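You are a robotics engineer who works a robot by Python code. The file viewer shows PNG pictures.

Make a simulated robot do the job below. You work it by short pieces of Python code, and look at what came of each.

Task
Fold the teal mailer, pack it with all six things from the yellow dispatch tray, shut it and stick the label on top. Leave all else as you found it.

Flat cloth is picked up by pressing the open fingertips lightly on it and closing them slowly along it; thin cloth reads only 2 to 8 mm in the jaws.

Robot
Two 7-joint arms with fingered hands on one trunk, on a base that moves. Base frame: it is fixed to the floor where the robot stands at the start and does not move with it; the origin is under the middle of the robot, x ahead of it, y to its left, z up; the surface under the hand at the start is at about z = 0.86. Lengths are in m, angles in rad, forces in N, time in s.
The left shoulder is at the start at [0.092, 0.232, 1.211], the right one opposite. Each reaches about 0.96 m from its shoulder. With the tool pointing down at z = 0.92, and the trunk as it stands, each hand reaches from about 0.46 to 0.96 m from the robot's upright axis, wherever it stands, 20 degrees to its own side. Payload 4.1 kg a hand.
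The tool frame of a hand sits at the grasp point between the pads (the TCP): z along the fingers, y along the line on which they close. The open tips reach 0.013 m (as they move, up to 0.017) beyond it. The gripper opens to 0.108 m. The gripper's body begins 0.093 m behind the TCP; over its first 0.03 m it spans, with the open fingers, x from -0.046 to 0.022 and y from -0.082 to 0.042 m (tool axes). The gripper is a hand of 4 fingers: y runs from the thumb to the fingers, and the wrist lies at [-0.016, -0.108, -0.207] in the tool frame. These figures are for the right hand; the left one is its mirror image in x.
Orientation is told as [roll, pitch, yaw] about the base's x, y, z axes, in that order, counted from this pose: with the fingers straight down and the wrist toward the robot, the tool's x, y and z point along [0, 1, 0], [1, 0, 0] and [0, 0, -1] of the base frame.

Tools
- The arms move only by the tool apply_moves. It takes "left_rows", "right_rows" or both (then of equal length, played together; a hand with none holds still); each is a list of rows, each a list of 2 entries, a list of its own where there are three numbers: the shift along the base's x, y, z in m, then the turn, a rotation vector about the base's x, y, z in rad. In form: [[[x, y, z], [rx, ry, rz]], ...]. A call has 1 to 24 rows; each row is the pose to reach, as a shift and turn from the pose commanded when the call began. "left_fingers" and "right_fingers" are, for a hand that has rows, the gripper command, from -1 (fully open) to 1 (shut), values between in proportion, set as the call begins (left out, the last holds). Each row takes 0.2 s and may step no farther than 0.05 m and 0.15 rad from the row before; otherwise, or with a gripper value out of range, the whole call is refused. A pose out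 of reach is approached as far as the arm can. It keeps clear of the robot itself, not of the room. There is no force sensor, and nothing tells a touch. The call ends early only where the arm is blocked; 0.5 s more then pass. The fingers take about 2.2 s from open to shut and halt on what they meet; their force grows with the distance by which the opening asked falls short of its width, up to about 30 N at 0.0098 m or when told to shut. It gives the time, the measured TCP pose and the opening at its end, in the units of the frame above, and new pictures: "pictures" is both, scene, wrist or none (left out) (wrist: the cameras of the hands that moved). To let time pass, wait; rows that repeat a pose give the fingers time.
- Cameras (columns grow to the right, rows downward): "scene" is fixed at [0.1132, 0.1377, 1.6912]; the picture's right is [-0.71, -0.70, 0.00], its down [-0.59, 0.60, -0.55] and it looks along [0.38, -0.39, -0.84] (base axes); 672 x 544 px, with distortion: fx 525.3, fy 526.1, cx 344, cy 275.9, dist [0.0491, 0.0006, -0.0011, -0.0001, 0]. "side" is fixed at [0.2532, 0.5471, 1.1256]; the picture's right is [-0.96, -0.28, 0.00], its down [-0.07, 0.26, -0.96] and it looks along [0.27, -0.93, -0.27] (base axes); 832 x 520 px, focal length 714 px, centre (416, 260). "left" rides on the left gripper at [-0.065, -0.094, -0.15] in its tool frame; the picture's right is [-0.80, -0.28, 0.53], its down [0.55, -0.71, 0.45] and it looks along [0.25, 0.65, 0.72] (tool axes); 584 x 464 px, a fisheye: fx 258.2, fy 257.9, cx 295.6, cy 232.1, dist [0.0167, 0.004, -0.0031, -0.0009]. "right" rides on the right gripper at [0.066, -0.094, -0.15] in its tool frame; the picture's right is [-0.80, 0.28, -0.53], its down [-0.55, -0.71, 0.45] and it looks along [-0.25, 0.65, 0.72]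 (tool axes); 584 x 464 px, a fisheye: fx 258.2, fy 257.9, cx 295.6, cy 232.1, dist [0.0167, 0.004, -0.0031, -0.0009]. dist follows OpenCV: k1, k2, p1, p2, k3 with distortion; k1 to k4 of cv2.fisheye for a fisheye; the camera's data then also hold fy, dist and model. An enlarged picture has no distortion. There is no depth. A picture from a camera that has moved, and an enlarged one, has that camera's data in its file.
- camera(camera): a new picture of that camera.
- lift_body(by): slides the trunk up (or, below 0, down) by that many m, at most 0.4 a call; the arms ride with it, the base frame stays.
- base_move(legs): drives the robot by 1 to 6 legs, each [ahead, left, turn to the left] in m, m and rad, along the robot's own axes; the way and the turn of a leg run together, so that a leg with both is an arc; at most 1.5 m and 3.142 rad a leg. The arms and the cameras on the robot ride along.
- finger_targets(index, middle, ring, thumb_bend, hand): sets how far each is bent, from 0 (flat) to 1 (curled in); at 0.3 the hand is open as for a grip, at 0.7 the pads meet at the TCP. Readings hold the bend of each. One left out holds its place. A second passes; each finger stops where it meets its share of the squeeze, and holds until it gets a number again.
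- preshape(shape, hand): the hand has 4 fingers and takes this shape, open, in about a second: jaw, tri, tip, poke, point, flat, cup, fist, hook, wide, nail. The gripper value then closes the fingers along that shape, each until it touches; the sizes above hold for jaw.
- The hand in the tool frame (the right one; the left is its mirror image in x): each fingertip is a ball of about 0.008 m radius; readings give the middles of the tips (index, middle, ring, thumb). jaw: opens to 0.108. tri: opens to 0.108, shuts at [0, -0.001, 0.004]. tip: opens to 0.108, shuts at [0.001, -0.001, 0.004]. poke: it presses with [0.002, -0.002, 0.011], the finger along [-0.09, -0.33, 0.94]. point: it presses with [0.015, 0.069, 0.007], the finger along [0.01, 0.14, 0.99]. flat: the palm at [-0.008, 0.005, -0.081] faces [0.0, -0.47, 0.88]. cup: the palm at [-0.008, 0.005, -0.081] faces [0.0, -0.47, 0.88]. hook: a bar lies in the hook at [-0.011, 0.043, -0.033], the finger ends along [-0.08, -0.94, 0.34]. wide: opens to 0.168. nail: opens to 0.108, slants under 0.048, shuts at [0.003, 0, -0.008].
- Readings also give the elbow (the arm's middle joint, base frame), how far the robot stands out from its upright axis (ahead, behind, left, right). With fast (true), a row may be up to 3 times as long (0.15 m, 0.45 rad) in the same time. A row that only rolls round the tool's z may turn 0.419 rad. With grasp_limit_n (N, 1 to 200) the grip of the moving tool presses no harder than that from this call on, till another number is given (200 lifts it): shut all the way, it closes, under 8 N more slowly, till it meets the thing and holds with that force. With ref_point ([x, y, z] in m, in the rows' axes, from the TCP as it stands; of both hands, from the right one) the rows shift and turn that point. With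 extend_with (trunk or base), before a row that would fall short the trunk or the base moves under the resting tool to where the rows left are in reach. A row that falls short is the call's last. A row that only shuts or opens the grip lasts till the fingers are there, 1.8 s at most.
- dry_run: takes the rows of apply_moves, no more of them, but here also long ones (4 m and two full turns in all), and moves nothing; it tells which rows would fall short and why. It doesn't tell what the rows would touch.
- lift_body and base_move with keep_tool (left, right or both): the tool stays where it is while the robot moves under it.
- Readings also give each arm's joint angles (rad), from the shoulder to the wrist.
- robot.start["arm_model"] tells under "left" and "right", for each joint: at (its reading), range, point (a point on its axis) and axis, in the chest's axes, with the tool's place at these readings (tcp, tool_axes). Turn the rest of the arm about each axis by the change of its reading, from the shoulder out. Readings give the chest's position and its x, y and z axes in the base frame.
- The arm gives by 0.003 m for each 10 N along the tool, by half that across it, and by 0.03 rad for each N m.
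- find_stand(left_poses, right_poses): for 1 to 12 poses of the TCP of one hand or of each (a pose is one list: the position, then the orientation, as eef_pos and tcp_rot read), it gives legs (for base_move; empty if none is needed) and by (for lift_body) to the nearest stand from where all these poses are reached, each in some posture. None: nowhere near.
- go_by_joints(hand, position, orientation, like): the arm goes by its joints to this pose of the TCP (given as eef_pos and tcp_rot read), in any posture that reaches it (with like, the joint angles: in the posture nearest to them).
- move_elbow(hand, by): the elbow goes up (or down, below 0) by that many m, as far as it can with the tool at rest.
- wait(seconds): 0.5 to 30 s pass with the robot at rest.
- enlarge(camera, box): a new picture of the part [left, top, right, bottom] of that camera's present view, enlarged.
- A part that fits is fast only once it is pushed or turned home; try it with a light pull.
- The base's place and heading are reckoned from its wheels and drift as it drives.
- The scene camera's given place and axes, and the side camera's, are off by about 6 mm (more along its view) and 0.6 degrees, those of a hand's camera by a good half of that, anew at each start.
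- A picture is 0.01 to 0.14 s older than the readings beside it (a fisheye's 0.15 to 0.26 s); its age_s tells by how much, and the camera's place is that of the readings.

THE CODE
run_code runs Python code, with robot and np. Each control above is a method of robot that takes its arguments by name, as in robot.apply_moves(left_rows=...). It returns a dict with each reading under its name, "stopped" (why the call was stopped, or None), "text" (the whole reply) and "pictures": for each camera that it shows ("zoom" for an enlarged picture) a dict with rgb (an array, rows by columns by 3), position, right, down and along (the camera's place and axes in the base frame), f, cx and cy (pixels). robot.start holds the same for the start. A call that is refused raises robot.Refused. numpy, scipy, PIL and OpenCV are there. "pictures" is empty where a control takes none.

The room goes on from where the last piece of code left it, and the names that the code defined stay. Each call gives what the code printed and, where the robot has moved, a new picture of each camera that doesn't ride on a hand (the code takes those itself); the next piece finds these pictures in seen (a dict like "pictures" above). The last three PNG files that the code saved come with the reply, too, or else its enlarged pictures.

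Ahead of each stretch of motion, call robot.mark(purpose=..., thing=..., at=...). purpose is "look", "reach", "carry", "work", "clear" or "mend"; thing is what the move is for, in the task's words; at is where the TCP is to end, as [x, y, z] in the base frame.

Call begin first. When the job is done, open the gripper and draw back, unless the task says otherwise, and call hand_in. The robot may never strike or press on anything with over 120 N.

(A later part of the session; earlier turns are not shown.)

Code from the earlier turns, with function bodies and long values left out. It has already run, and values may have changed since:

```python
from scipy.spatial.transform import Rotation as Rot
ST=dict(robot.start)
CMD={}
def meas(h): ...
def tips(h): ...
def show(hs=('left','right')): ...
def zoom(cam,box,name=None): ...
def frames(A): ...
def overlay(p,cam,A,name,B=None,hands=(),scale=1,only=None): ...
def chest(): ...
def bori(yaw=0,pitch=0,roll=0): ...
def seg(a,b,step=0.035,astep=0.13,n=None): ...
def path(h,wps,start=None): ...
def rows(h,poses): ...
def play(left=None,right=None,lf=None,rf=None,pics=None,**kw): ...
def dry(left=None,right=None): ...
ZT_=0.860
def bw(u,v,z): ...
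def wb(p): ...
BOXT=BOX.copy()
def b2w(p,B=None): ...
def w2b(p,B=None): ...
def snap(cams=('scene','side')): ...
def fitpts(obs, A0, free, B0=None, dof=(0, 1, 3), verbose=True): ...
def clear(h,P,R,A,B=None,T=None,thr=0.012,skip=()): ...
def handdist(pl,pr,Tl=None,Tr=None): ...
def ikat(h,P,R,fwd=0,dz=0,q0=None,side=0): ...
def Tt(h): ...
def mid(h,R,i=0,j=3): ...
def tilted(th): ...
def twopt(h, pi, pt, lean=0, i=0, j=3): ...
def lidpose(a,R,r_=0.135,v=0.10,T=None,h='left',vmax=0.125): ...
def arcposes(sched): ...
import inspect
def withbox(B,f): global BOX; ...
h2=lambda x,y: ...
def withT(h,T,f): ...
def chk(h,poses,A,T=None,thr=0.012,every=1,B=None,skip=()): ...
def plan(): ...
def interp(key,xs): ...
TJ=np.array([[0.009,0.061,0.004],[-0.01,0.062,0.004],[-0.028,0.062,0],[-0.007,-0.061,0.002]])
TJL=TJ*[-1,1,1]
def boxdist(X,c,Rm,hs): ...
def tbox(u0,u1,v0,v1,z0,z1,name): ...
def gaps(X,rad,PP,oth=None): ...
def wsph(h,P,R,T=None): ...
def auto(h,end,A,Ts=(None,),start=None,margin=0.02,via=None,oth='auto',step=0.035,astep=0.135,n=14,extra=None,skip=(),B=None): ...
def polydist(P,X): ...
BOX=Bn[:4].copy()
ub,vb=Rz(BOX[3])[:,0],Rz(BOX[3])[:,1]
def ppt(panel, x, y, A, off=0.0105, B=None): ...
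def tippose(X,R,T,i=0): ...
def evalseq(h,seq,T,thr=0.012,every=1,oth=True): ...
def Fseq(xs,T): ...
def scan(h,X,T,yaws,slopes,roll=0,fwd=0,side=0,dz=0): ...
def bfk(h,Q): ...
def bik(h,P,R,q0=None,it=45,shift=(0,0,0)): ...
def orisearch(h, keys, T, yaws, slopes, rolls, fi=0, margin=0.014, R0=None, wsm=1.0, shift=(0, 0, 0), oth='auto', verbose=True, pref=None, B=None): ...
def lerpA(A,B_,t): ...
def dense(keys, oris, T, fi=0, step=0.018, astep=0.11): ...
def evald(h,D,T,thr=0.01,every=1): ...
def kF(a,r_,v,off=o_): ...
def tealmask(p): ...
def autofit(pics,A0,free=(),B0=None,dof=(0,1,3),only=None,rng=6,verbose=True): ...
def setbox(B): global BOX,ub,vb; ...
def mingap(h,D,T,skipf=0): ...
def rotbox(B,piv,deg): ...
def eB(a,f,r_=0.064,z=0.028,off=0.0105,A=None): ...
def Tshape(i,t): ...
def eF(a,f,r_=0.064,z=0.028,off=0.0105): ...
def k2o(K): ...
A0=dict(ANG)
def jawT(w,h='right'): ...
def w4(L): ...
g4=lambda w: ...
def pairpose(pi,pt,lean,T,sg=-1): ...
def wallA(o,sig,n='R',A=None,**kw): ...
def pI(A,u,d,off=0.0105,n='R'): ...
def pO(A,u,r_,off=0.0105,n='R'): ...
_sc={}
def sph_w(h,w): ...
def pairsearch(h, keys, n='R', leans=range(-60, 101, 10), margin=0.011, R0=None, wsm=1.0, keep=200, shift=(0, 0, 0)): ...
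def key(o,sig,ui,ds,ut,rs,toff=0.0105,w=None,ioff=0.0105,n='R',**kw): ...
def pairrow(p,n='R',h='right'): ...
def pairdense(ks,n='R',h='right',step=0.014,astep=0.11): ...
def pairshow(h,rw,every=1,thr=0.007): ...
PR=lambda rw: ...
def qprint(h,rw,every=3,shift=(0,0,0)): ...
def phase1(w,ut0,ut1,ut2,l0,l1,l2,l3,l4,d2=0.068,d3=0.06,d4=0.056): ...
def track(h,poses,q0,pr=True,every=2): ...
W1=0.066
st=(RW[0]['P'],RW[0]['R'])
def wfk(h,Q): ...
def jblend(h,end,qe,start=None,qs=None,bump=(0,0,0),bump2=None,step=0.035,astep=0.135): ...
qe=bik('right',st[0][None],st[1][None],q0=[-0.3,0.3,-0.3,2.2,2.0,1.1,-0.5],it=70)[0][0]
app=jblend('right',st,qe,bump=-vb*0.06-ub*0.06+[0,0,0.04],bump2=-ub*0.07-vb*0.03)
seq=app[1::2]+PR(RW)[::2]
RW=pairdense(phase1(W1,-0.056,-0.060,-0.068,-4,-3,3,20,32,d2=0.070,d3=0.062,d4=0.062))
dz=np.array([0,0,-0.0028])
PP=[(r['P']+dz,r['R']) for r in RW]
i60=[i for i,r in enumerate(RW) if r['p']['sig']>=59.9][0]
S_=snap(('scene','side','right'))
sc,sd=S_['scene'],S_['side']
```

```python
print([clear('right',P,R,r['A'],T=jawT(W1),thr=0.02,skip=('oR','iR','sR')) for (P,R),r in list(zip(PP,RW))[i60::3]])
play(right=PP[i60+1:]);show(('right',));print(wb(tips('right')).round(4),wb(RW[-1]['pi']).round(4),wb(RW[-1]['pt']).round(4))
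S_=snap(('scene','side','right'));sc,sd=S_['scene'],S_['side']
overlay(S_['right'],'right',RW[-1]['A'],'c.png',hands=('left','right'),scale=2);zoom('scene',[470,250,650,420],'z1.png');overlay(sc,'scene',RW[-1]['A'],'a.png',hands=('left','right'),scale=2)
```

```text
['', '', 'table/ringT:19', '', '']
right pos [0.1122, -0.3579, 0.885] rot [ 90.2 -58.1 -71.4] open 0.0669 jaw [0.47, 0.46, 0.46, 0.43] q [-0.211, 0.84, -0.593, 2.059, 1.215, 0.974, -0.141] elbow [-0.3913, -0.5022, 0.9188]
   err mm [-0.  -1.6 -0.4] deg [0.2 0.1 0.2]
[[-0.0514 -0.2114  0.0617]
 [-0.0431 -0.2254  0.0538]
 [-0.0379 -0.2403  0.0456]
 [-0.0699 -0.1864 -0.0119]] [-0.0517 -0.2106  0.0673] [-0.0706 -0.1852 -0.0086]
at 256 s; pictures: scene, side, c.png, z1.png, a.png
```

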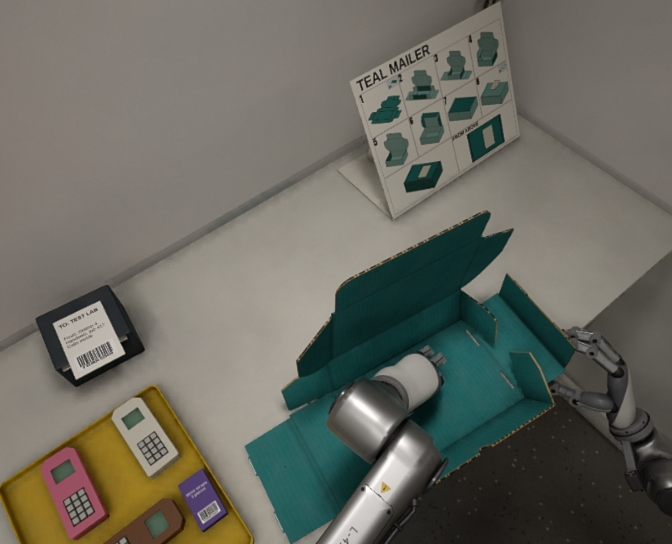

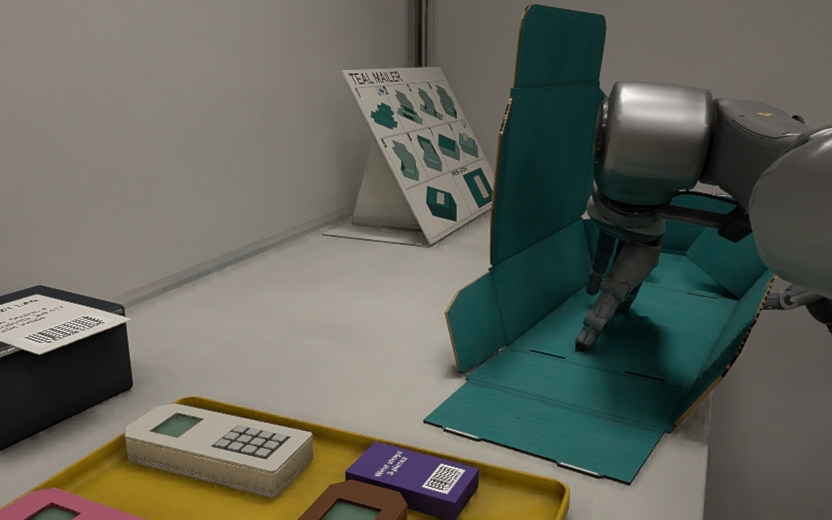

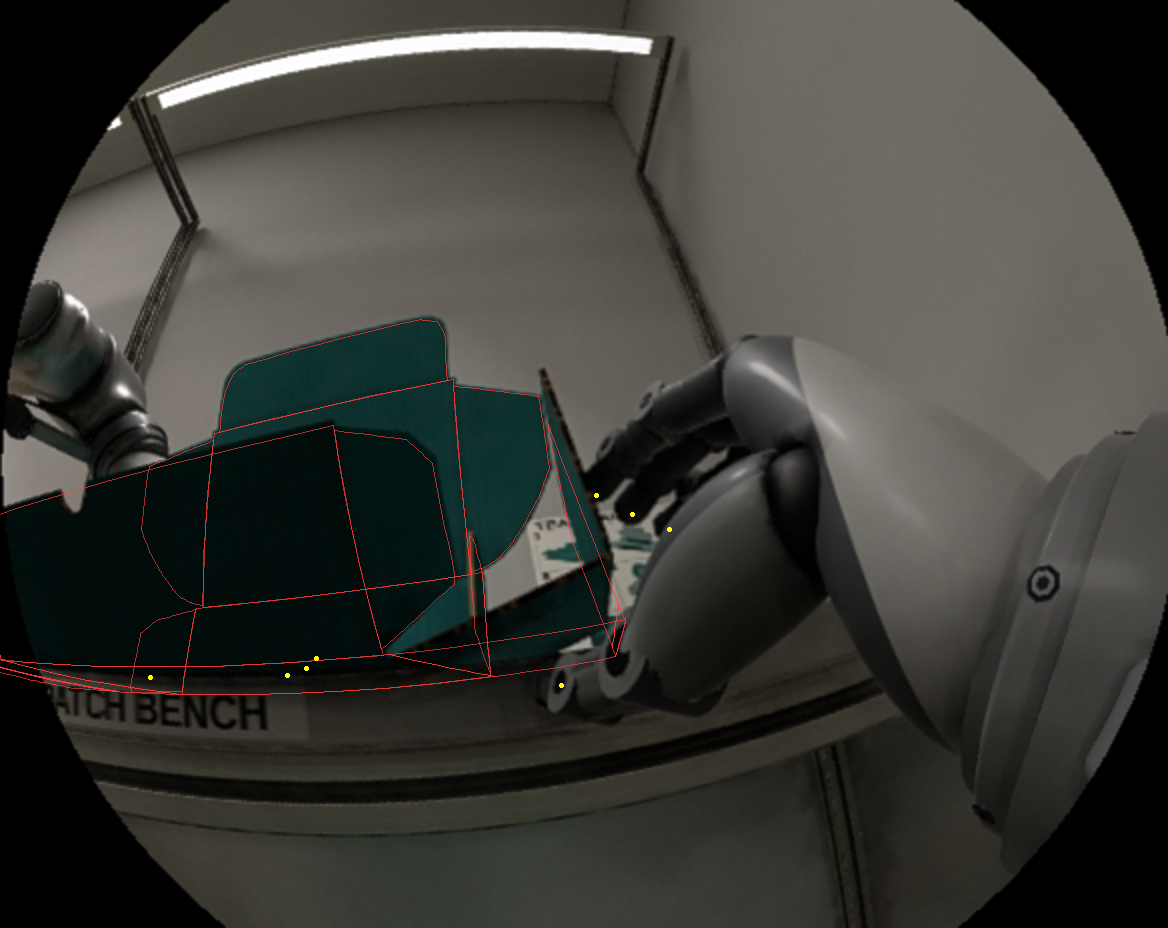

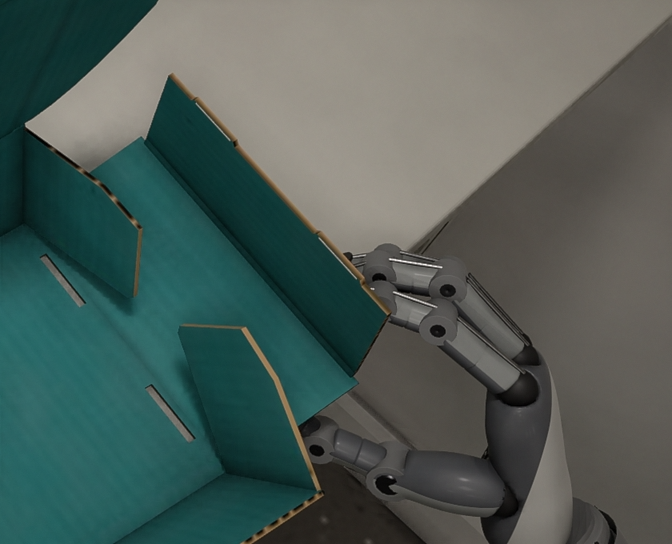

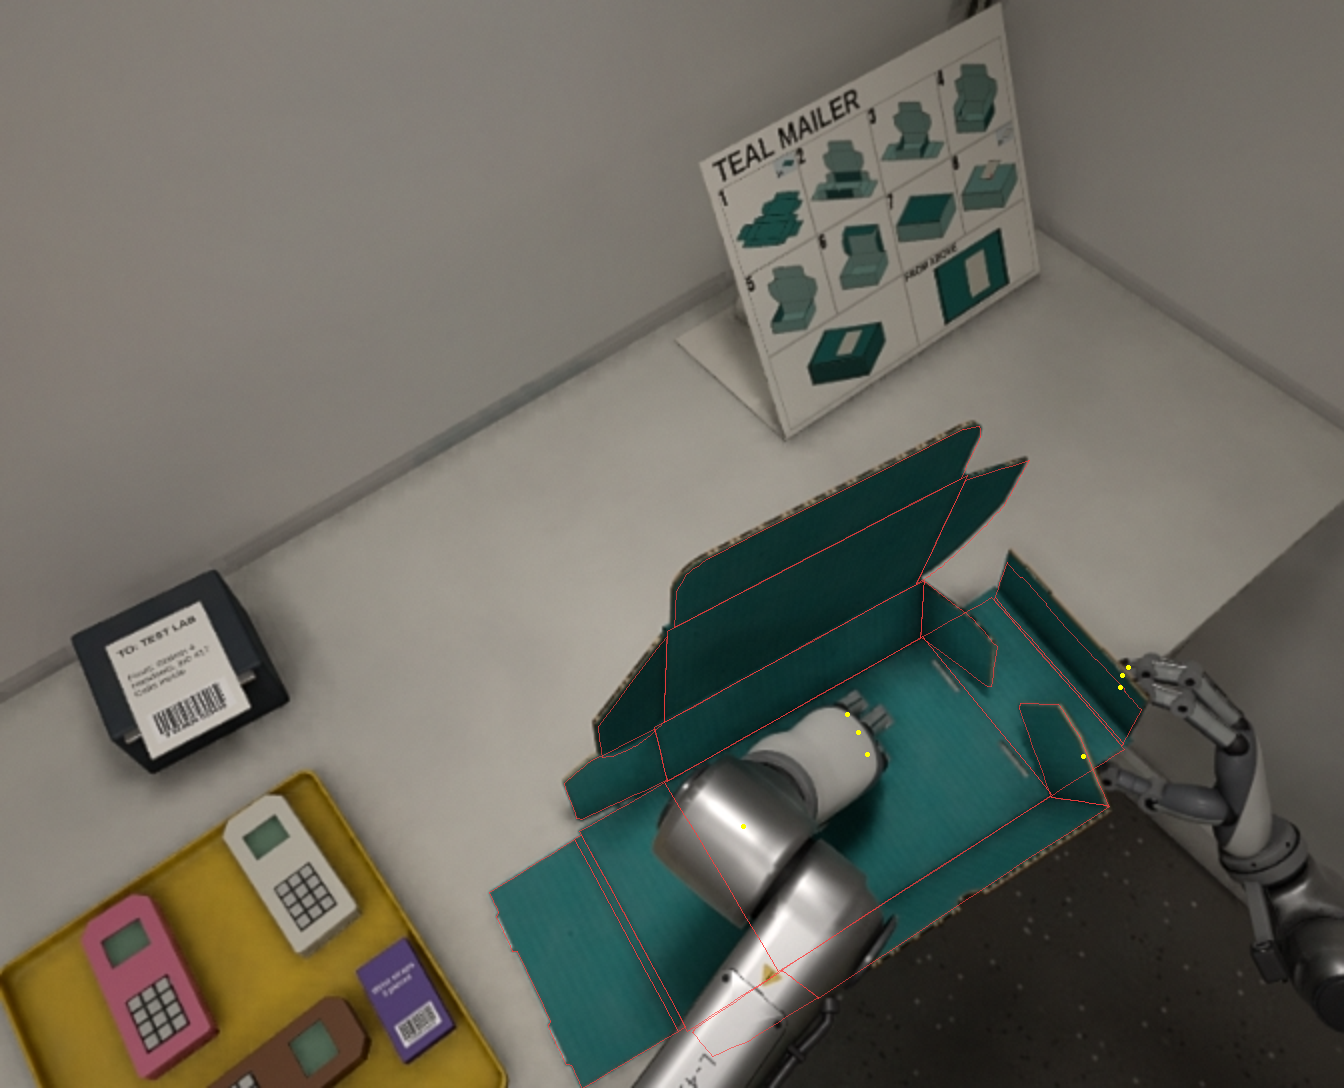

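```python
def wallA(o,sig,n='R',A=None,**kw): return dict(A0 if A is None else A,**{'o'+n:o,'s'+n:sig/2,'i'+n:sig/2},**kw)
z1=lambda x,y:(470+x*180/672-0.5,250+(y+ (0))*180/672+ (170-544*180/672)/2-0.5)
obs=[(S_['right'],'right','iR',1,h2(543,371)),(S_['right'],'right','oR',1,h2(606,560)),(sc,'scene','iR',10,h2(1010,549)),(sc,'scene','iR',1,h2(1150,700)),(sc,'scene','oR',2,h2(993,587)),(sc,'scene','oR',1,h2(1131,738))]
Bn,An=fitpts(obs,wallA(17,83),['oR','sR','iR'],dof=())
ks=[dict(o=19,sig=86,ui=-0.05,d=0.048,ioff=0.0105,ut=-0.07,r=0.055,toff=0.03,lean=33,w=W1),dict(o=24,sig=98,ui=-0.042,d=0.06,ut=-0.064,toff=0.0115,lean=40,r=0.055),dict(o=45,sig=103,ui=-0.034,d=0.064,ut=-0.056,toff=0.0105,lean=50,r=0.05,F=62),dict(o=66,sig=114,ui=-0.034,d=0.068,ut=-0.054,lean=60,r=0.045,F=76)]
RW2=pairdense(ks);pairshow('right',RW2)
print(np.round((RW2[0]['P']-CMD['right'][0])*1000),np.degrees(Rot.from_matrix(RW2[0]['R']@CMD['right'][1].T).magnitude()))
```

```text
[  0.2267  -0.1785   0.8648 -15.4399   0.       0.    ] {'F': 61.6, 'B': 77.1, 'wL': 20.0, 'lid': 16.5, 'eBL': -5.4, 'eBR': 82.0, 'eFR': 82.0, 'oR': 15.3, 'sR': 81.8, 'iR': -0.0} [-0.3  4.6 -1.1 -0.1  2.3 -0.5  1.3 -1.3  0.9  0.2  0.1  1.3]
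0 o19 s86 i [-0.05  -0.209  0.079] t [-0.07  -0.207 -0.001] r0.069 w0.066 mis-0.0 e0.000 m0.38 iR/idxT:2 
1 o21 s90 i [-0.047 -0.202  0.084] t [-0.068 -0.2    0.005] r0.064 w0.066 mis-0.1 e0.000 m0.38 iR/idxT:2 
2 o22 s94 i [-0.044 -0.195  0.089] t [-0.066 -0.192  0.01 ] r0.057 w0.066 mis-0.0 e0.000 m0.38 iR/idxT:2 
3 o24 s98 i [-0.042 -0.187  0.094] t [-0.064 -0.182  0.014] r0.050 w0.066 mis0.0 e0.000 m0.39 oR/thT:3 iR/idxT:2 
4 o28 s99 i [-0.04  -0.179  0.097] t [-0.062 -0.182  0.018] r0.050 w0.066 mis-0.1 e0.000 m0.38 oR/thT:3 iR/idxT:2 
5 o32 s100 i [-0.039 -0.17   0.101] t [-0.06  -0.18   0.022] r0.050 w0.066 mis-0.0 e0.000 m0.38 oR/thT:3 iR/idxT:2 
6 o37 s101 i [-0.037 -0.162  0.103] t [-0.059 -0.179  0.026] r0.050 w0.066 mis0.1 e0.000 m0.40 oR/thT:3 iR/idxT:2 
7 o41 s102 i [-0.035 -0.153  0.105] t [-0.057 -0.177  0.03 ] r0.051 w0.066 mis-0.1 e0.000 m0.43 oR/thT:3 iR/idxT:2 
8 o45 s103 i [-0.034 -0.144  0.106] t [-0.056 -0.175  0.033] r0.051 w0.066 mis0.0 e0.000 m0.46 oR/thT:2 iR/idxT:2 
9 o50 s106 i [-0.034 -0.132  0.104] t [-0.055 -0.172  0.036] r0.049 w0.066 mis0.1 e0.000 m0.48 oR/thT:2 iR/idxT:2 
10 o56 s108 i [-0.034 -0.121  0.102] t [-0.055 -0.168  0.038] r0.048 w0.066 mis-0.0 e0.000 m0.48 oR/thT:2 iR/idxT:2 
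11 o61 s111 i [-0.034 -0.11   0.098] t [-0.054 -0.163  0.039] r0.045 w0.066 mis0.1 e0.000 m0.47 oR/thT:2 iR/idxT:2 iR/midT:6 
12 o66 s114 i [-0.034 -0.1    0.092] t [-0.054 -0.159  0.039] r0.043 w0.066 mis-0.0 e0.000 m0.46 oR/thT:2 iR/idxT:2 iR/midT:5 
[ -1. -10.  13.] 16.945897190041162
at 256 s; pictures: none, as the robot has not moved
```

```python
def wallA(o,sig,n='R',A=None,**kw):
    s=sig if sig<=115 else 115-25*(sig-115)/65
    return dict(A0 if A is None else A,**{'o'+n:o,'s'+n:s,'i'+n:sig-s},**kw)
ks[0].update(o=16,sig=84,d=0.044,toff=0.027)
RW2=pairdense(ks);PP2=[(r['P']+dz*0.5,r['R']) for r in RW2]
first=seg(CMD['right'],PP2[0],0.012,0.11);print(len(first))
i50=[i for i,r in enumerate(RW2) if r['p']['o']>=49][0]
robot.mark(purpose='work',thing='teal mailer',at=[float(a) for a in PP2[-1][0]])
play(right=first+PP2[1:i50+1]);show(('right',));print(wb(tips('right')).round(4),wb(RW2[i50]['pi']).round(4),wb(RW2[i50]['pt']).round(4),RW2[i50]['A'])
S_=snap(('scene','side','right','left'));sc,sd=S_['scene'],S_['side']
overlay(S_['right'],'right',RW2[i50]['A'],'c.png',hands=('left','right'),scale=2);zoom('scene',[440,250,620,396],'z1.png');overlay(S_['left'],'left',RW2[i50]['A'],'a.png',hands=('left','right'),scale=2)
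```

```text
1
right pos [0.1421, -0.3144, 0.9291] rot [ -1.4 -57.7  31.5] open 0.0691 jaw [0.45, 0.46, 0.46, 0.43] q [-0.075, 1.264, -0.44, 2.313, 1.696, 0.295, -0.71] elbow [-0.3376, -0.5973, 1.0561]
   err mm [-0.6 -0.4  0.9] deg [ 0.3 -0.2 -0.2]
[[-0.0337 -0.128   0.1015]
 [-0.0217 -0.1423  0.1008]
 [-0.0114 -0.1564  0.1043]
 [-0.0553 -0.1703  0.0328]] [-0.0338 -0.1279  0.101 ] [-0.0552 -0.1701  0.0337] {'F': 65.5, 'B': 77.10510595105104, 'wL': 20.0, 'lid': 16.538606033707403, 'eBL': -5.443503480953702, 'eBR': 82.0, 'eFR': 82.0, 'oR': 50.25, 'sR': 105.75, 'iR': 0.0}
at 261 s; pictures: scene, side, c.png, z1.png, a.png
```

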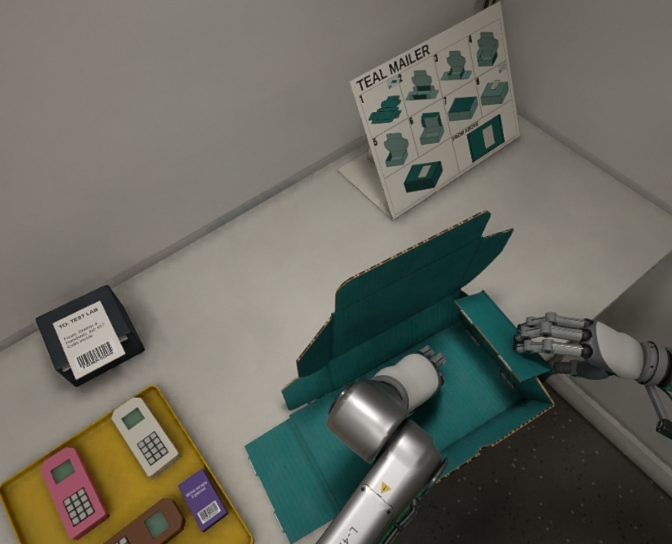

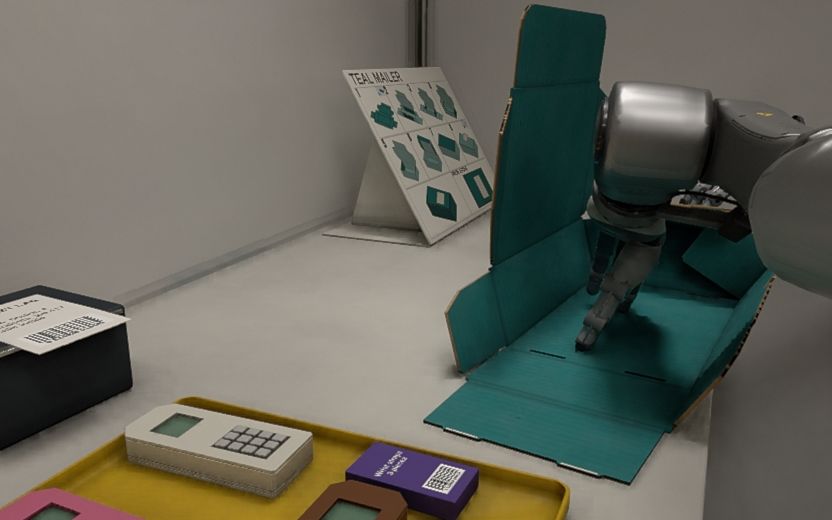

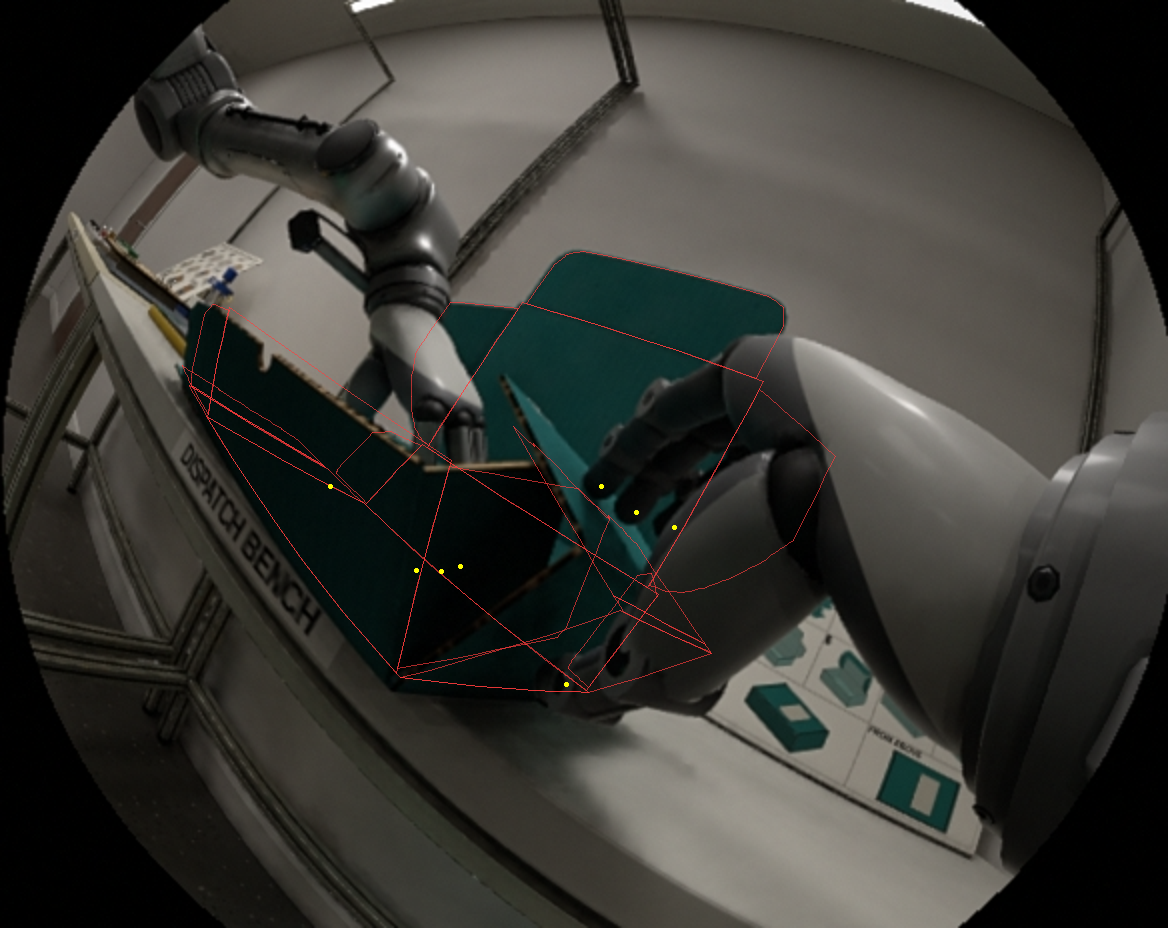

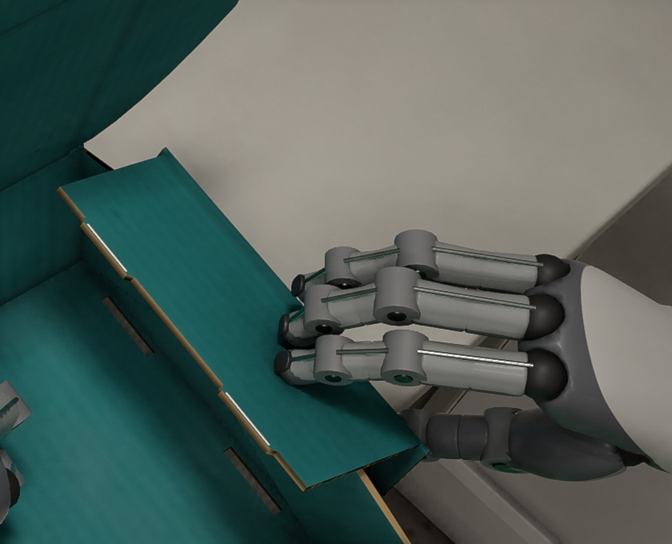

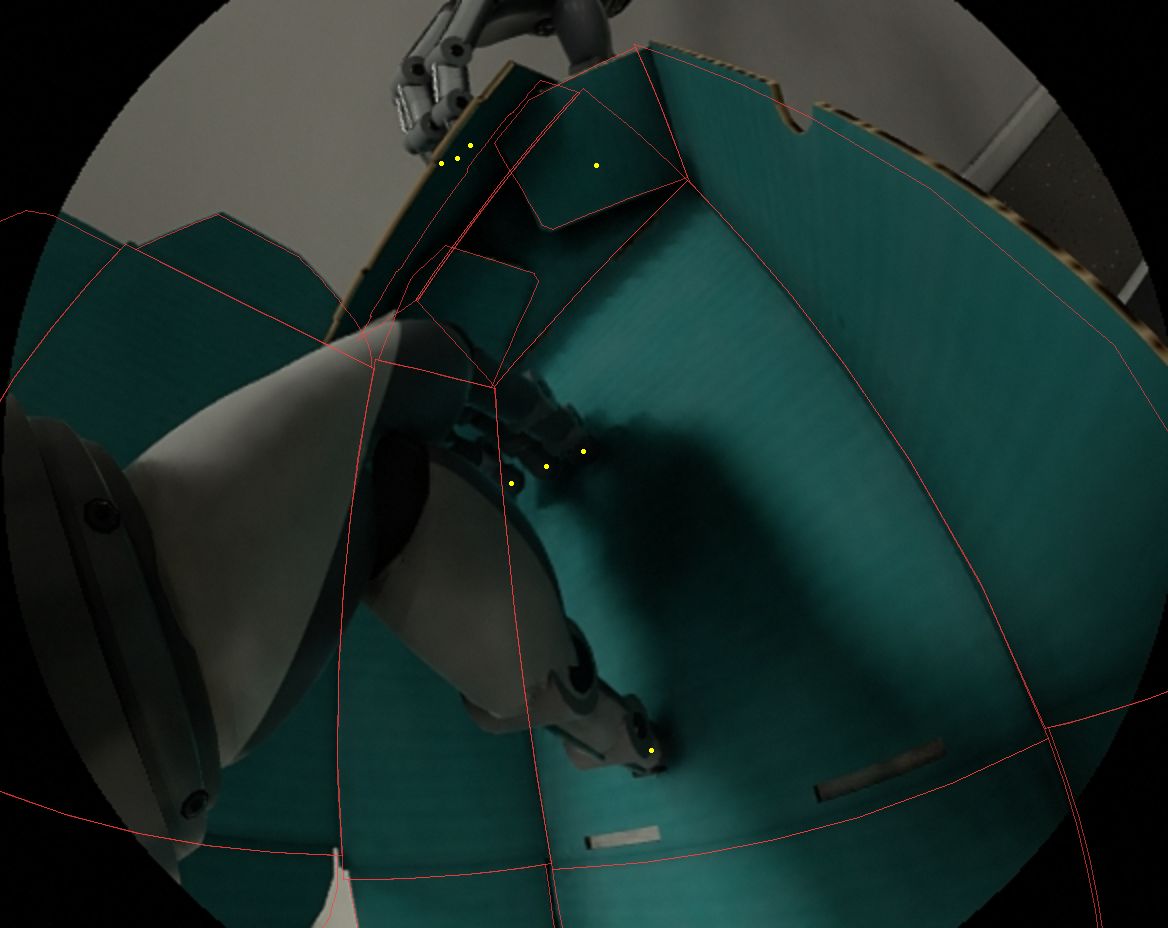

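```python
zz=lambda x,y,box=(440,250,620,396),W_=672:(box[0]+x*(box[2]-box[0])/W_-0.5,box[1]+y*(box[2]-box[0])/W_-0.5)
obs=[(S_['right'],'right','iR',1,h2(503,376)),(S_['right'],'right','oR',1,h2(583,549)),(S_['left'],'left','iR',1,h2(513,62)),(sc,'scene','iR',10,zz(59,188)),(sc,'scene','iR',1,zz(305,488)),(sc,'scene','oR',2,zz(165,149)),(sc,'scene','oR',1,zz(427,447)),
 (S_['left'],'left','eFR',2,h2(546,229)),(S_['left'],'left','F',1,h2(652,42)),(S_['right'],'right','eFR',5,h2(425,467))]
obs=[o for o in obs if o[2]!='F']
Bn,An=fitpts(obs,wallA(66,78),['oR','sR','F','eFR'],dof=())
T_=frames(An)['iR'];loc=(w2b(tips('right'),BOX)/0.994-T_[:3,3])@T_[:3,:3];print('fingers on inner wall: u, d, off',np.c_[loc[:,0],-loc[:,1]-0.2123,-loc[:,2]].round(4))
T_=frames(An)['oR'];loc=(w2b(tips('right'),BOX)/0.994-T_[:3,3])@T_[:3,:3];print('thumb on outer wall',loc[3,0],-loc[3,1]-0.1333,-loc[3,2])
```

```text
[  0.2267  -0.1785   0.8648 -15.4399   0.       0.    ] {'F': 58.8, 'B': 77.1, 'wL': 20.0, 'lid': 16.5, 'eBL': -5.4, 'eBR': 82.0, 'eFR': 101.0, 'oR': 67.6, 'sR': 85.8, 'iR': 0.0} [ 0.8  1.7  4.9 -9.1 -1.6  1.  -0.8  0.6 -0.   0.9 -0.5 -0.2  0.6  1.5 -2.3  1.3 -0.3  0.2]
fingers on inner wall: u, d, off [[-0.0339  0.0418  0.0062]
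 [-0.0219  0.0286  0.012 ]
 [-0.0114  0.0175  0.0215]
 [-0.0556 -0.0272 -0.0366]]
thumb on outer wall -0.0556447903176227 0.04048910366334271 0.02442125161872603
at 261 s; pictures: none, as the robot has not moved
```

```python
A0=dict(A0,F=60,eFR=100)
ks=[dict(o=68,sig=86,ui=-0.034,d=0.042,ioff=0.0075,ut=-0.0556,r=0.041,toff=0.024,lean=52,w=W1,F=60),dict(o=78,sig=68,d=0.046,ioff=0.0105,toff=0.011,ut=-0.05,ui=-0.032,r=0.06,lean=54),dict(o=91,sig=55,d=0.058,toff=0.0095,lean=58,r=0.063,ut=-0.045,ui=-0.03,F=64,B=80),
 dict(sig=75,d=0.061,lean=62,r=0.058,F=72,ioff=0.009),dict(sig=93,d=0.063,lean=66,r=0.05,F=82,B=86),dict(sig=110,d=0.065,lean=70,r=0.04,F=88,B=88,ut=-0.04)]
RW3=pairdense(ks);pairshow('right',RW3)
print(np.round((RW3[0]['P']-CMD['right'][0])*1000),np.degrees(Rot.from_matrix(RW3[0]['R']@CMD['right'][1].T).magnitude()))
tr=track('right',PR(RW3),ST['right_joint angles'],every=3);dry(right=PR(RW3))
```

```text
0 o68 s86 i [-0.034 -0.128  0.103] t [-0.055 -0.171  0.036] r0.044 w0.066 mis0.1 e0.000 m0.20 iR/idxT:-1 iR/midT:6 
1 o73 s77 i [-0.033 -0.122  0.11 ] t [-0.052 -0.161  0.04 ] r0.043 w0.066 mis0.0 e0.000 m0.23 iR/idxT:1 
2 o78 s68 i [-0.032 -0.117  0.116] t [-0.05  -0.152  0.044] r0.043 w0.066 mis-0.1 e0.000 m0.29 oR/thT:3 iR/idxT:2 
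3 o82 s64 i [-0.031 -0.108  0.119] t [-0.048 -0.149  0.05 ] r0.048 w0.066 mis-0.0 e0.000 m0.31 oR/thT:2 iR/idxT:2 
4 o87 s59 i [-0.03  -0.098  0.122] t [-0.046 -0.145  0.056] r0.053 w0.066 mis0.0 e0.000 m0.37 oR/thT:2 iR/idxT:2 
5 o91 s55 i [-0.03  -0.089  0.124] t [-0.045 -0.141  0.062] r0.058 w0.066 mis0.0 e0.000 m0.41 oR/thT:1 iR/idxT:2 
6 o91 s62 i [-0.03  -0.084  0.119] t [-0.045 -0.141  0.062] r0.058 w0.066 mis-0.0 e0.000 m0.43 oR/thT:1 iR/idxT:2 
7 o91 s68 i [-0.03  -0.079  0.113] t [-0.045 -0.141  0.062] r0.057 w0.066 mis0.0 e0.000 m0.44 oR/thT:1 iR/idxT:1 
8 o91 s75 i [-0.03  -0.074  0.107] t [-0.045 -0.141  0.061] r0.056 w0.066 mis0.1 e0.000 m0.43 oR/thT:1 iR/idxT:1 
9 o91 s84 i [-0.03  -0.071  0.098] t [-0.045 -0.141  0.058] r0.054 w0.066 mis-0.0 e0.000 m0.41 oR/thT:1 iR/idxT:1 iR/midT:6 
10 o91 s93 i [-0.03  -0.068  0.088] t [-0.045 -0.141  0.053] r0.049 w0.066 mis0.1 e0.000 m0.41 oR/thT:1 iR/idxT:1 iR/midT:5 
11 o91 s102 i [-0.03  -0.067  0.078] t [-0.042 -0.141  0.045] r0.041 w0.066 mis-0.1 e0.000 m0.44 oR/thT:1 iR/idxT:1 iR/midT:4 
12 o91 s110 i [-0.03  -0.068  0.069] t [-0.04  -0.141  0.034] r0.029 w0.066 mis-0.0 e0.000 m0.50 oR/thT:1 iR/idxT:1 iR/midT:2 iR/ringT:5 
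[-0. -0.  3.] 1.1157247572498517
0 [ 0.    1.34 -0.54  2.31  1.75  0.37 -0.74] m0.20 e0.000 dq0.10 wrist [-0.2  -0.33  0.09] elb [-0.62 -0.49  0.22]
3 [-0.06  1.14 -0.39  2.28  1.39  0.16 -0.45] m0.24 e0.000 dq0.18 wrist [-0.18 -0.32  0.1 ] elb [-0.64 -0.47  0.15]
6 [-0.03  1.   -0.25  2.32  1.09 -0.29 -0.25] m0.20 e0.000 dq0.12 wrist [-0.16 -0.31  0.15] elb [-0.63 -0.44  0.11]
9 [ 0.14  1.15 -0.43  2.33  0.86 -0.43 -0.  ] m0.18 e0.000 dq0.08 wrist [-0.15 -0.28  0.2 ] elb [-0.58 -0.46  0.16]
12 [ 0.38  1.33 -0.76  2.26  1.02 -0.26 -0.05] m0.25 e0.000 dq0.13 wrist [-0.12 -0.28  0.18] elb [-0.54 -0.48  0.24]
every row is in reach
right fingertips at the last pose, as now bent (base frame): [[0.18, -0.236, 0.928], [0.194, -0.247, 0.932], [0.206, -0.258, 0.94], [0.151, -0.304, 0.894]]
at 263 s; pictures: scene, side
```

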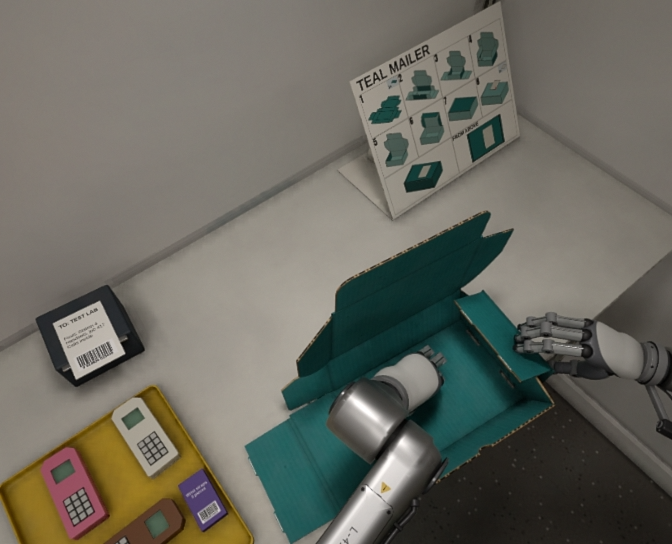

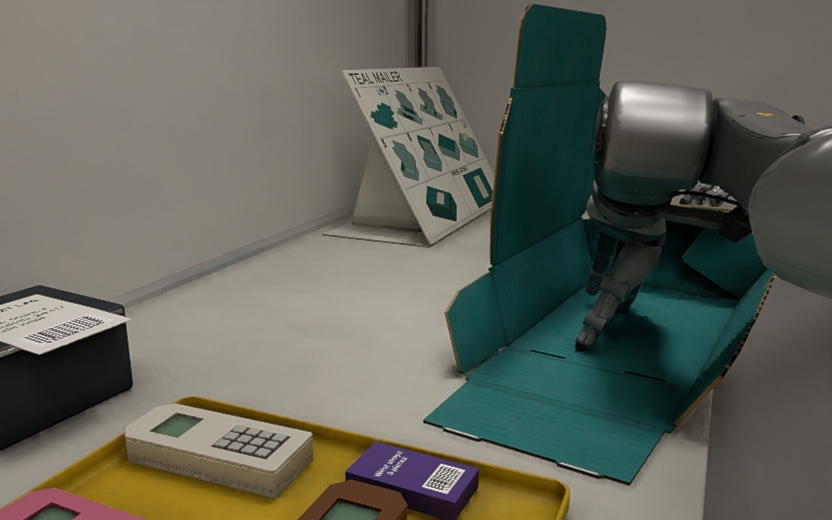

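```python
ks[2].update(o=90,toff=0.0105)
RW3=pairdense(ks);PP3=[(r['P']+dz,r['R']) for r in RW3];i93=[i for i,r in enumerate(RW3) if r['p']['sig']>=92.9 and i>3][0]
play(right=PP3[1:i93+1]);show(('right',));print(wb(tips('right')).round(4),RW3[i93]['A'])
S_=snap(('scene','side','right','left'));sc,sd=S_['scene'],S_['side']
overlay(S_['right'],'right',RW3[i93]['A'],'c.png',hands=('left','right'),scale=2);zoom('scene',[420,250,600,396],'z1.png');overlay(S_['left'],'left',dict(RW3[i93]['A']),'a.png',hands=('left','right'),scale=2)
```

```text
right pos [0.1618, -0.2756, 0.9404] rot [-15.4 -29.3  53.9] open 0.0679 jaw [0.44, 0.46, 0.46, 0.45] q [1.309, 1.553, -1.625, 2.292, 2.854, 0.194, -1.559] elbow [-0.1863, -0.5977, 1.2642]
   err mm [-0.8 -2.2  7.3] deg [ 0.7 -1.  -0.2]
[[-0.0279 -0.0716  0.0974]
 [-0.0147 -0.0814  0.0989]
 [-0.0012 -0.0899  0.1069]
 [-0.0444 -0.1449  0.0585]] {'F': 82.0, 'B': 86.0, 'wL': 20.0, 'lid': 16.538606033707403, 'eBL': -5.443503480953702, 'eBR': 82.0, 'eFR': 100, 'oR': 90.0, 'sR': 93.0, 'iR': 0.0}
at 270 s; pictures: scene, side, c.png, z1.png, a.png
```

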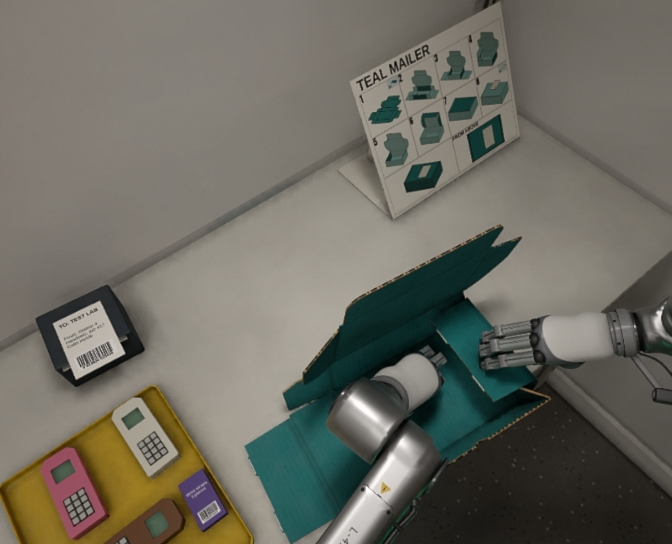

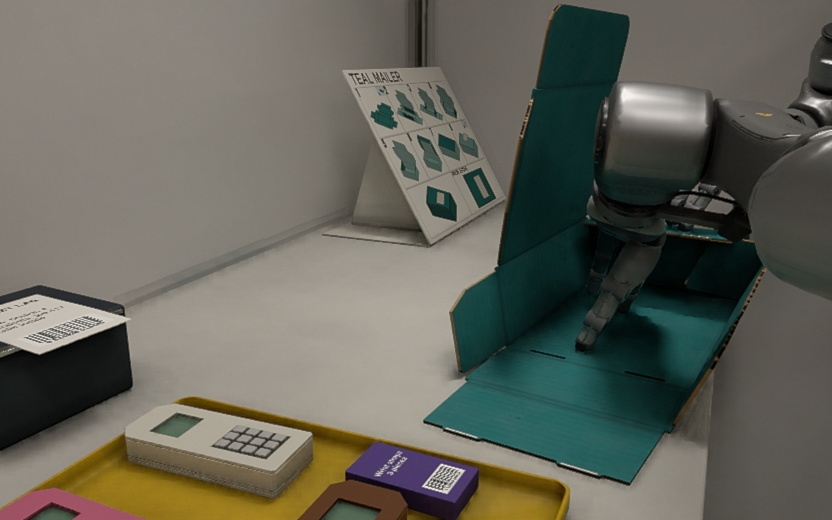

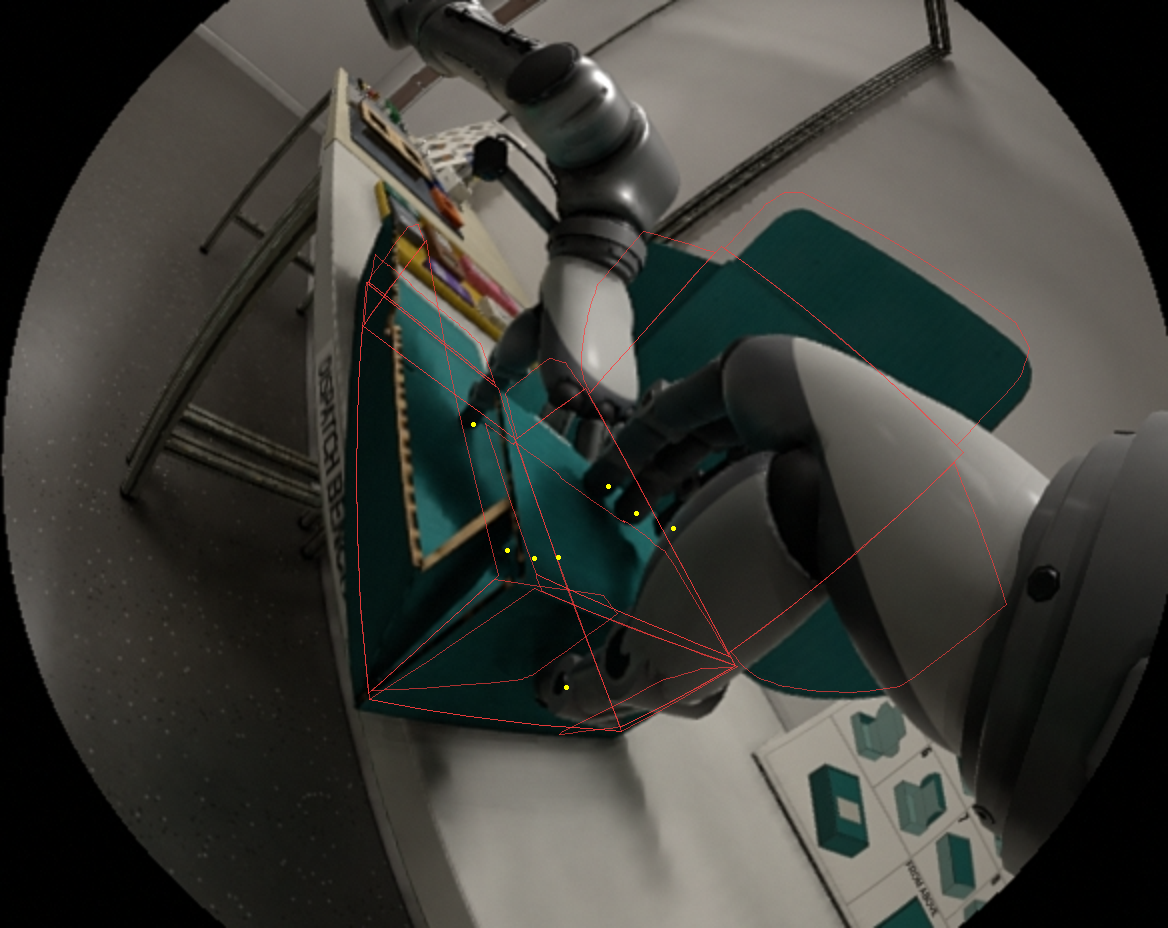

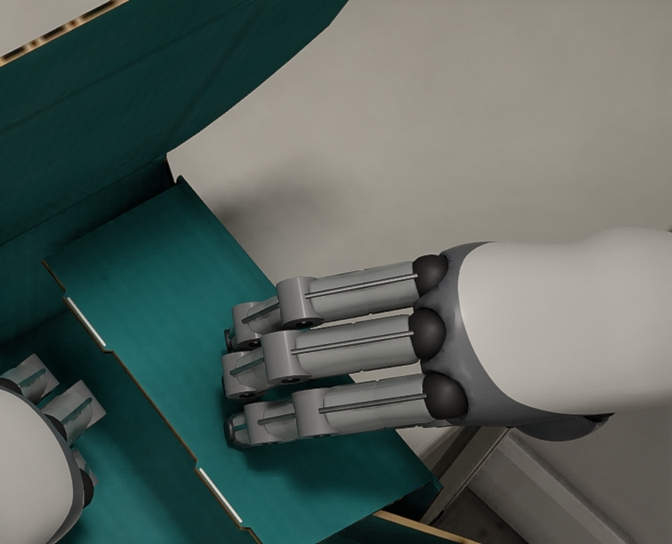

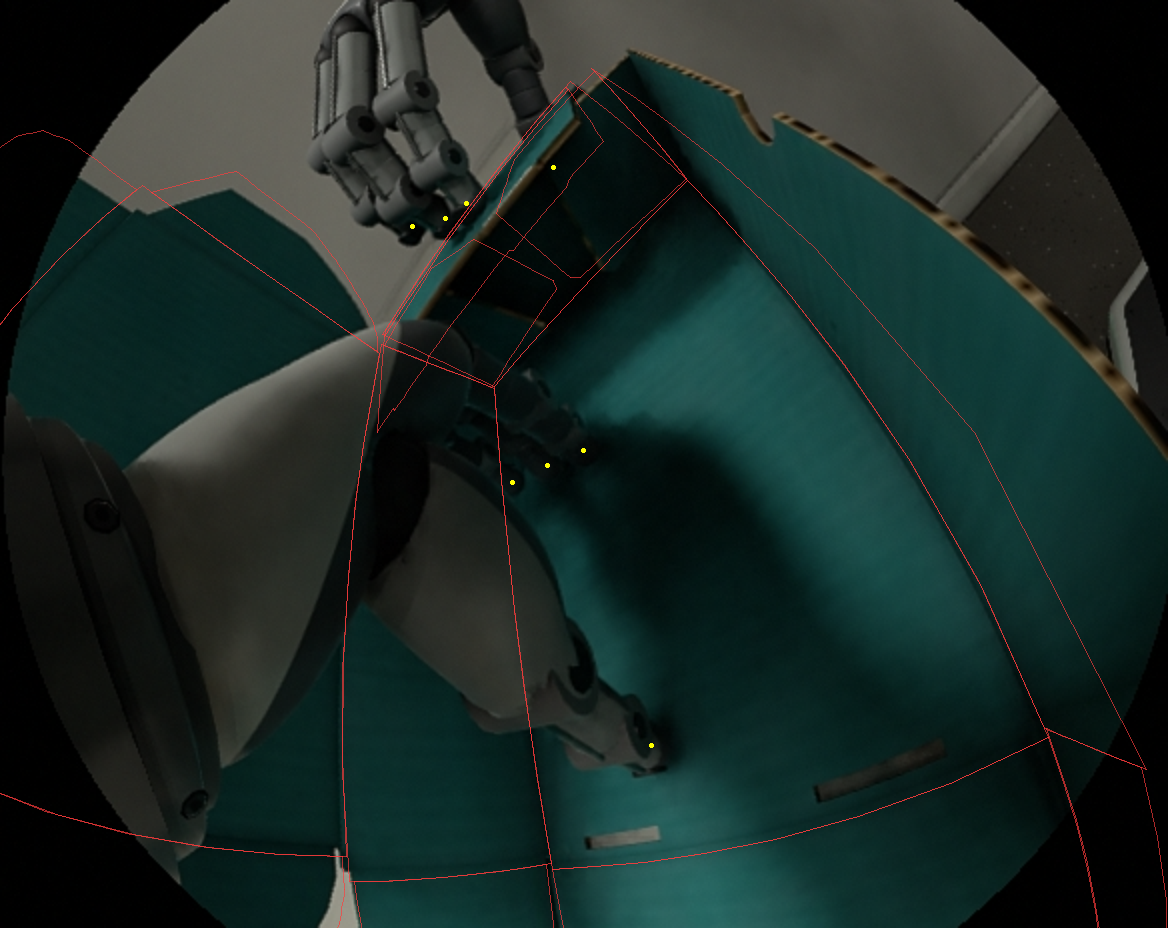

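```python
zb=(420,250,600,396)
obs=[(S_['right'],'right','iR',1,h2(500,397)),(S_['right'],'right','oR',1,h2(508,583)),(S_['left'],'left','iR',1,h2(578,120)),(sc,'scene','iR',10,zz(45,260,zb)),(sc,'scene','oR',2,zz(180,177,zb)),(sc,'scene','oR',1,zz(441,487,zb)),
 (S_['left'],'left','eFR',2,h2(599,266)),(S_['left'],'left','eFR',5,h2(630,52)),(S_['right'],'right','eFR',5,h2(422,567)),(S_['left'],'left','eBR',2,h2(546,325)),(sc,'scene','eBR',5,zz(167,152,zb)),(sc,'scene','wR',1,(522,237))]
Bn,An=fitpts(obs,wallA(90,82,F=68,B=83,eFR=118,eBR=100),['oR','sR','F','eFR','eBR','B'],dof=());A1=An
def lefthold(u,v,yaw,pitch,T=TJL):
    R=bori(yaw,pitch,-3);X=bw(u,v,0.0102);P=X-R@T[1];P[2]+=ZT_+0.0102-(P+T[:3]@R.T)[:,2].min();return P,R
for yaw,pitch in((-10,20),(-10,-20),(-20,20)):
    P,R=lefthold(-0.022,0.022,yaw,pitch);q,e,m,pts=ikat('left',P,R)
    print(yaw,pitch,wb(P+TJL@R.T).round(3).tolist(),'m%.2f e%.3f'%(m,e),wb(pts[5]).round(2),w2b(pts[3],BOXT).round(2),clear('left',P,R,A1,T=TJL,thr=0.02,skip=('base',)),handdist((P,R),meas('right'),TJL,None))
```

```text
[  0.2267  -0.1785   0.8648 -15.4399   0.       0.    ] {'F': 66.1, 'B': 81.3, 'wL': 20.0, 'lid': 16.5, 'eBL': -5.4, 'eBR': 112.7, 'eFR': 132.0, 'oR': 92.7, 'sR': 81.9, 'iR': 0.0} [ 5.3  2.2 22.2 -5.2 -0.6  1.7 -0.7  0.3  0.1 -0.6  1.1  0.  -0.   0.2  3.6 -3.7  0.9 -0.4  0.7  0.1 -0.4  1.9 -1.1 -0.2]
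-10 20 [[-0.026, 0.003, 0.011], [-0.022, 0.022, 0.01], [-0.018, 0.04, 0.013], [-0.136, 0.039, 0.054]] m0.60 e0.000 [-0.11  0.05  0.27] [-0.28  0.41  0.32] F/th3:6 F/th2:6 F/thT:19 table/midT:2 ('palm', 'idxT', np.float64(0.057))
-10 -20 [[-0.027, 0.004, 0.011], [-0.022, 0.022, 0.01], [-0.02, 0.04, 0.013], [-0.137, 0.039, -0.03]] m0.49 e0.000 [-0.25  0.08  0.15] [-0.47  0.39 -0.01] F/palm:8 F/th1:13 table/midT:2 ('idx1', 'idxT', np.float64(0.078))
-20 20 [[-0.029, 0.004, 0.011], [-0.022, 0.022, 0.01], [-0.015, 0.039, 0.013], [-0.131, 0.059, 0.054]] m0.60 e0.000 [-0.1   0.07  0.27] [-0.28  0.42  0.32] F/th3:2 F/th2:2 F/thT:14 table/midT:2 ('palm', 'idxT', np.float64(0.056))
at 270 s; pictures: none, as the robot has not moved
```

```python
PL2,RL2=lefthold(-0.022,0.022,-10,20)
Pc,Rc=CMD['left'];up=path('left',[(Pc+[0,0,0.022],None,0.012)])
Lp=auto('left',(PL2+[0,0,0.016],RL2),A1,Ts=(TJL,),start=up[-1],via=[[0,0,0.09],[0,0,0.12]],margin=0.016)
chk('left',Lp,A1,T=TJL,thr=0.014,every=1)
print([round(float(handdist(p,meas('right'),TJL,None)[2]),3) for p in Lp])
dry(left=up+Lp)
```

```text
auto: worst shortfall mm 0.3 min gap 15.7 [ 0.01  0.04  0.03  0.    0.   -0.   -0.05  0.02  0.09  0.01  0.    0.  ]
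0 e0.000 m0.72 elb [-0.31  0.46  0.22] 
1 e0.000 m0.66 elb [-0.31  0.47  0.23] 
2 e0.000 m0.61 elb [-0.3   0.47  0.25] 
3 e0.000 m0.56 elb [-0.3   0.47  0.27] 
4 e0.000 m0.53 elb [-0.29  0.47  0.29] 
5 e0.000 m0.50 elb [-0.29  0.46  0.32] 
6 e0.000 m0.49 elb [-0.28  0.45  0.33] 
7 e0.000 m0.49 elb [-0.28  0.44  0.35] 
8 e0.000 m0.50 elb [-0.28  0.43  0.35] 
9 e0.000 m0.53 elb [-0.28  0.42  0.35] 
10 e0.000 m0.58 elb [-0.28  0.41  0.34] base/midT:13 F/th3:11 F/thT:13
[0.053, 0.054, 0.054, 0.053, 0.052, 0.051, 0.051, 0.051, 0.052, 0.054, 0.059]
every row is in reach
left fingertips at the last pose, as now bent (base frame): [[0.2, -0.166, 0.889], [0.212, -0.152, 0.886], [0.222, -0.136, 0.889], [0.106, -0.105, 0.931]]
at 272 s; pictures: scene, side
```

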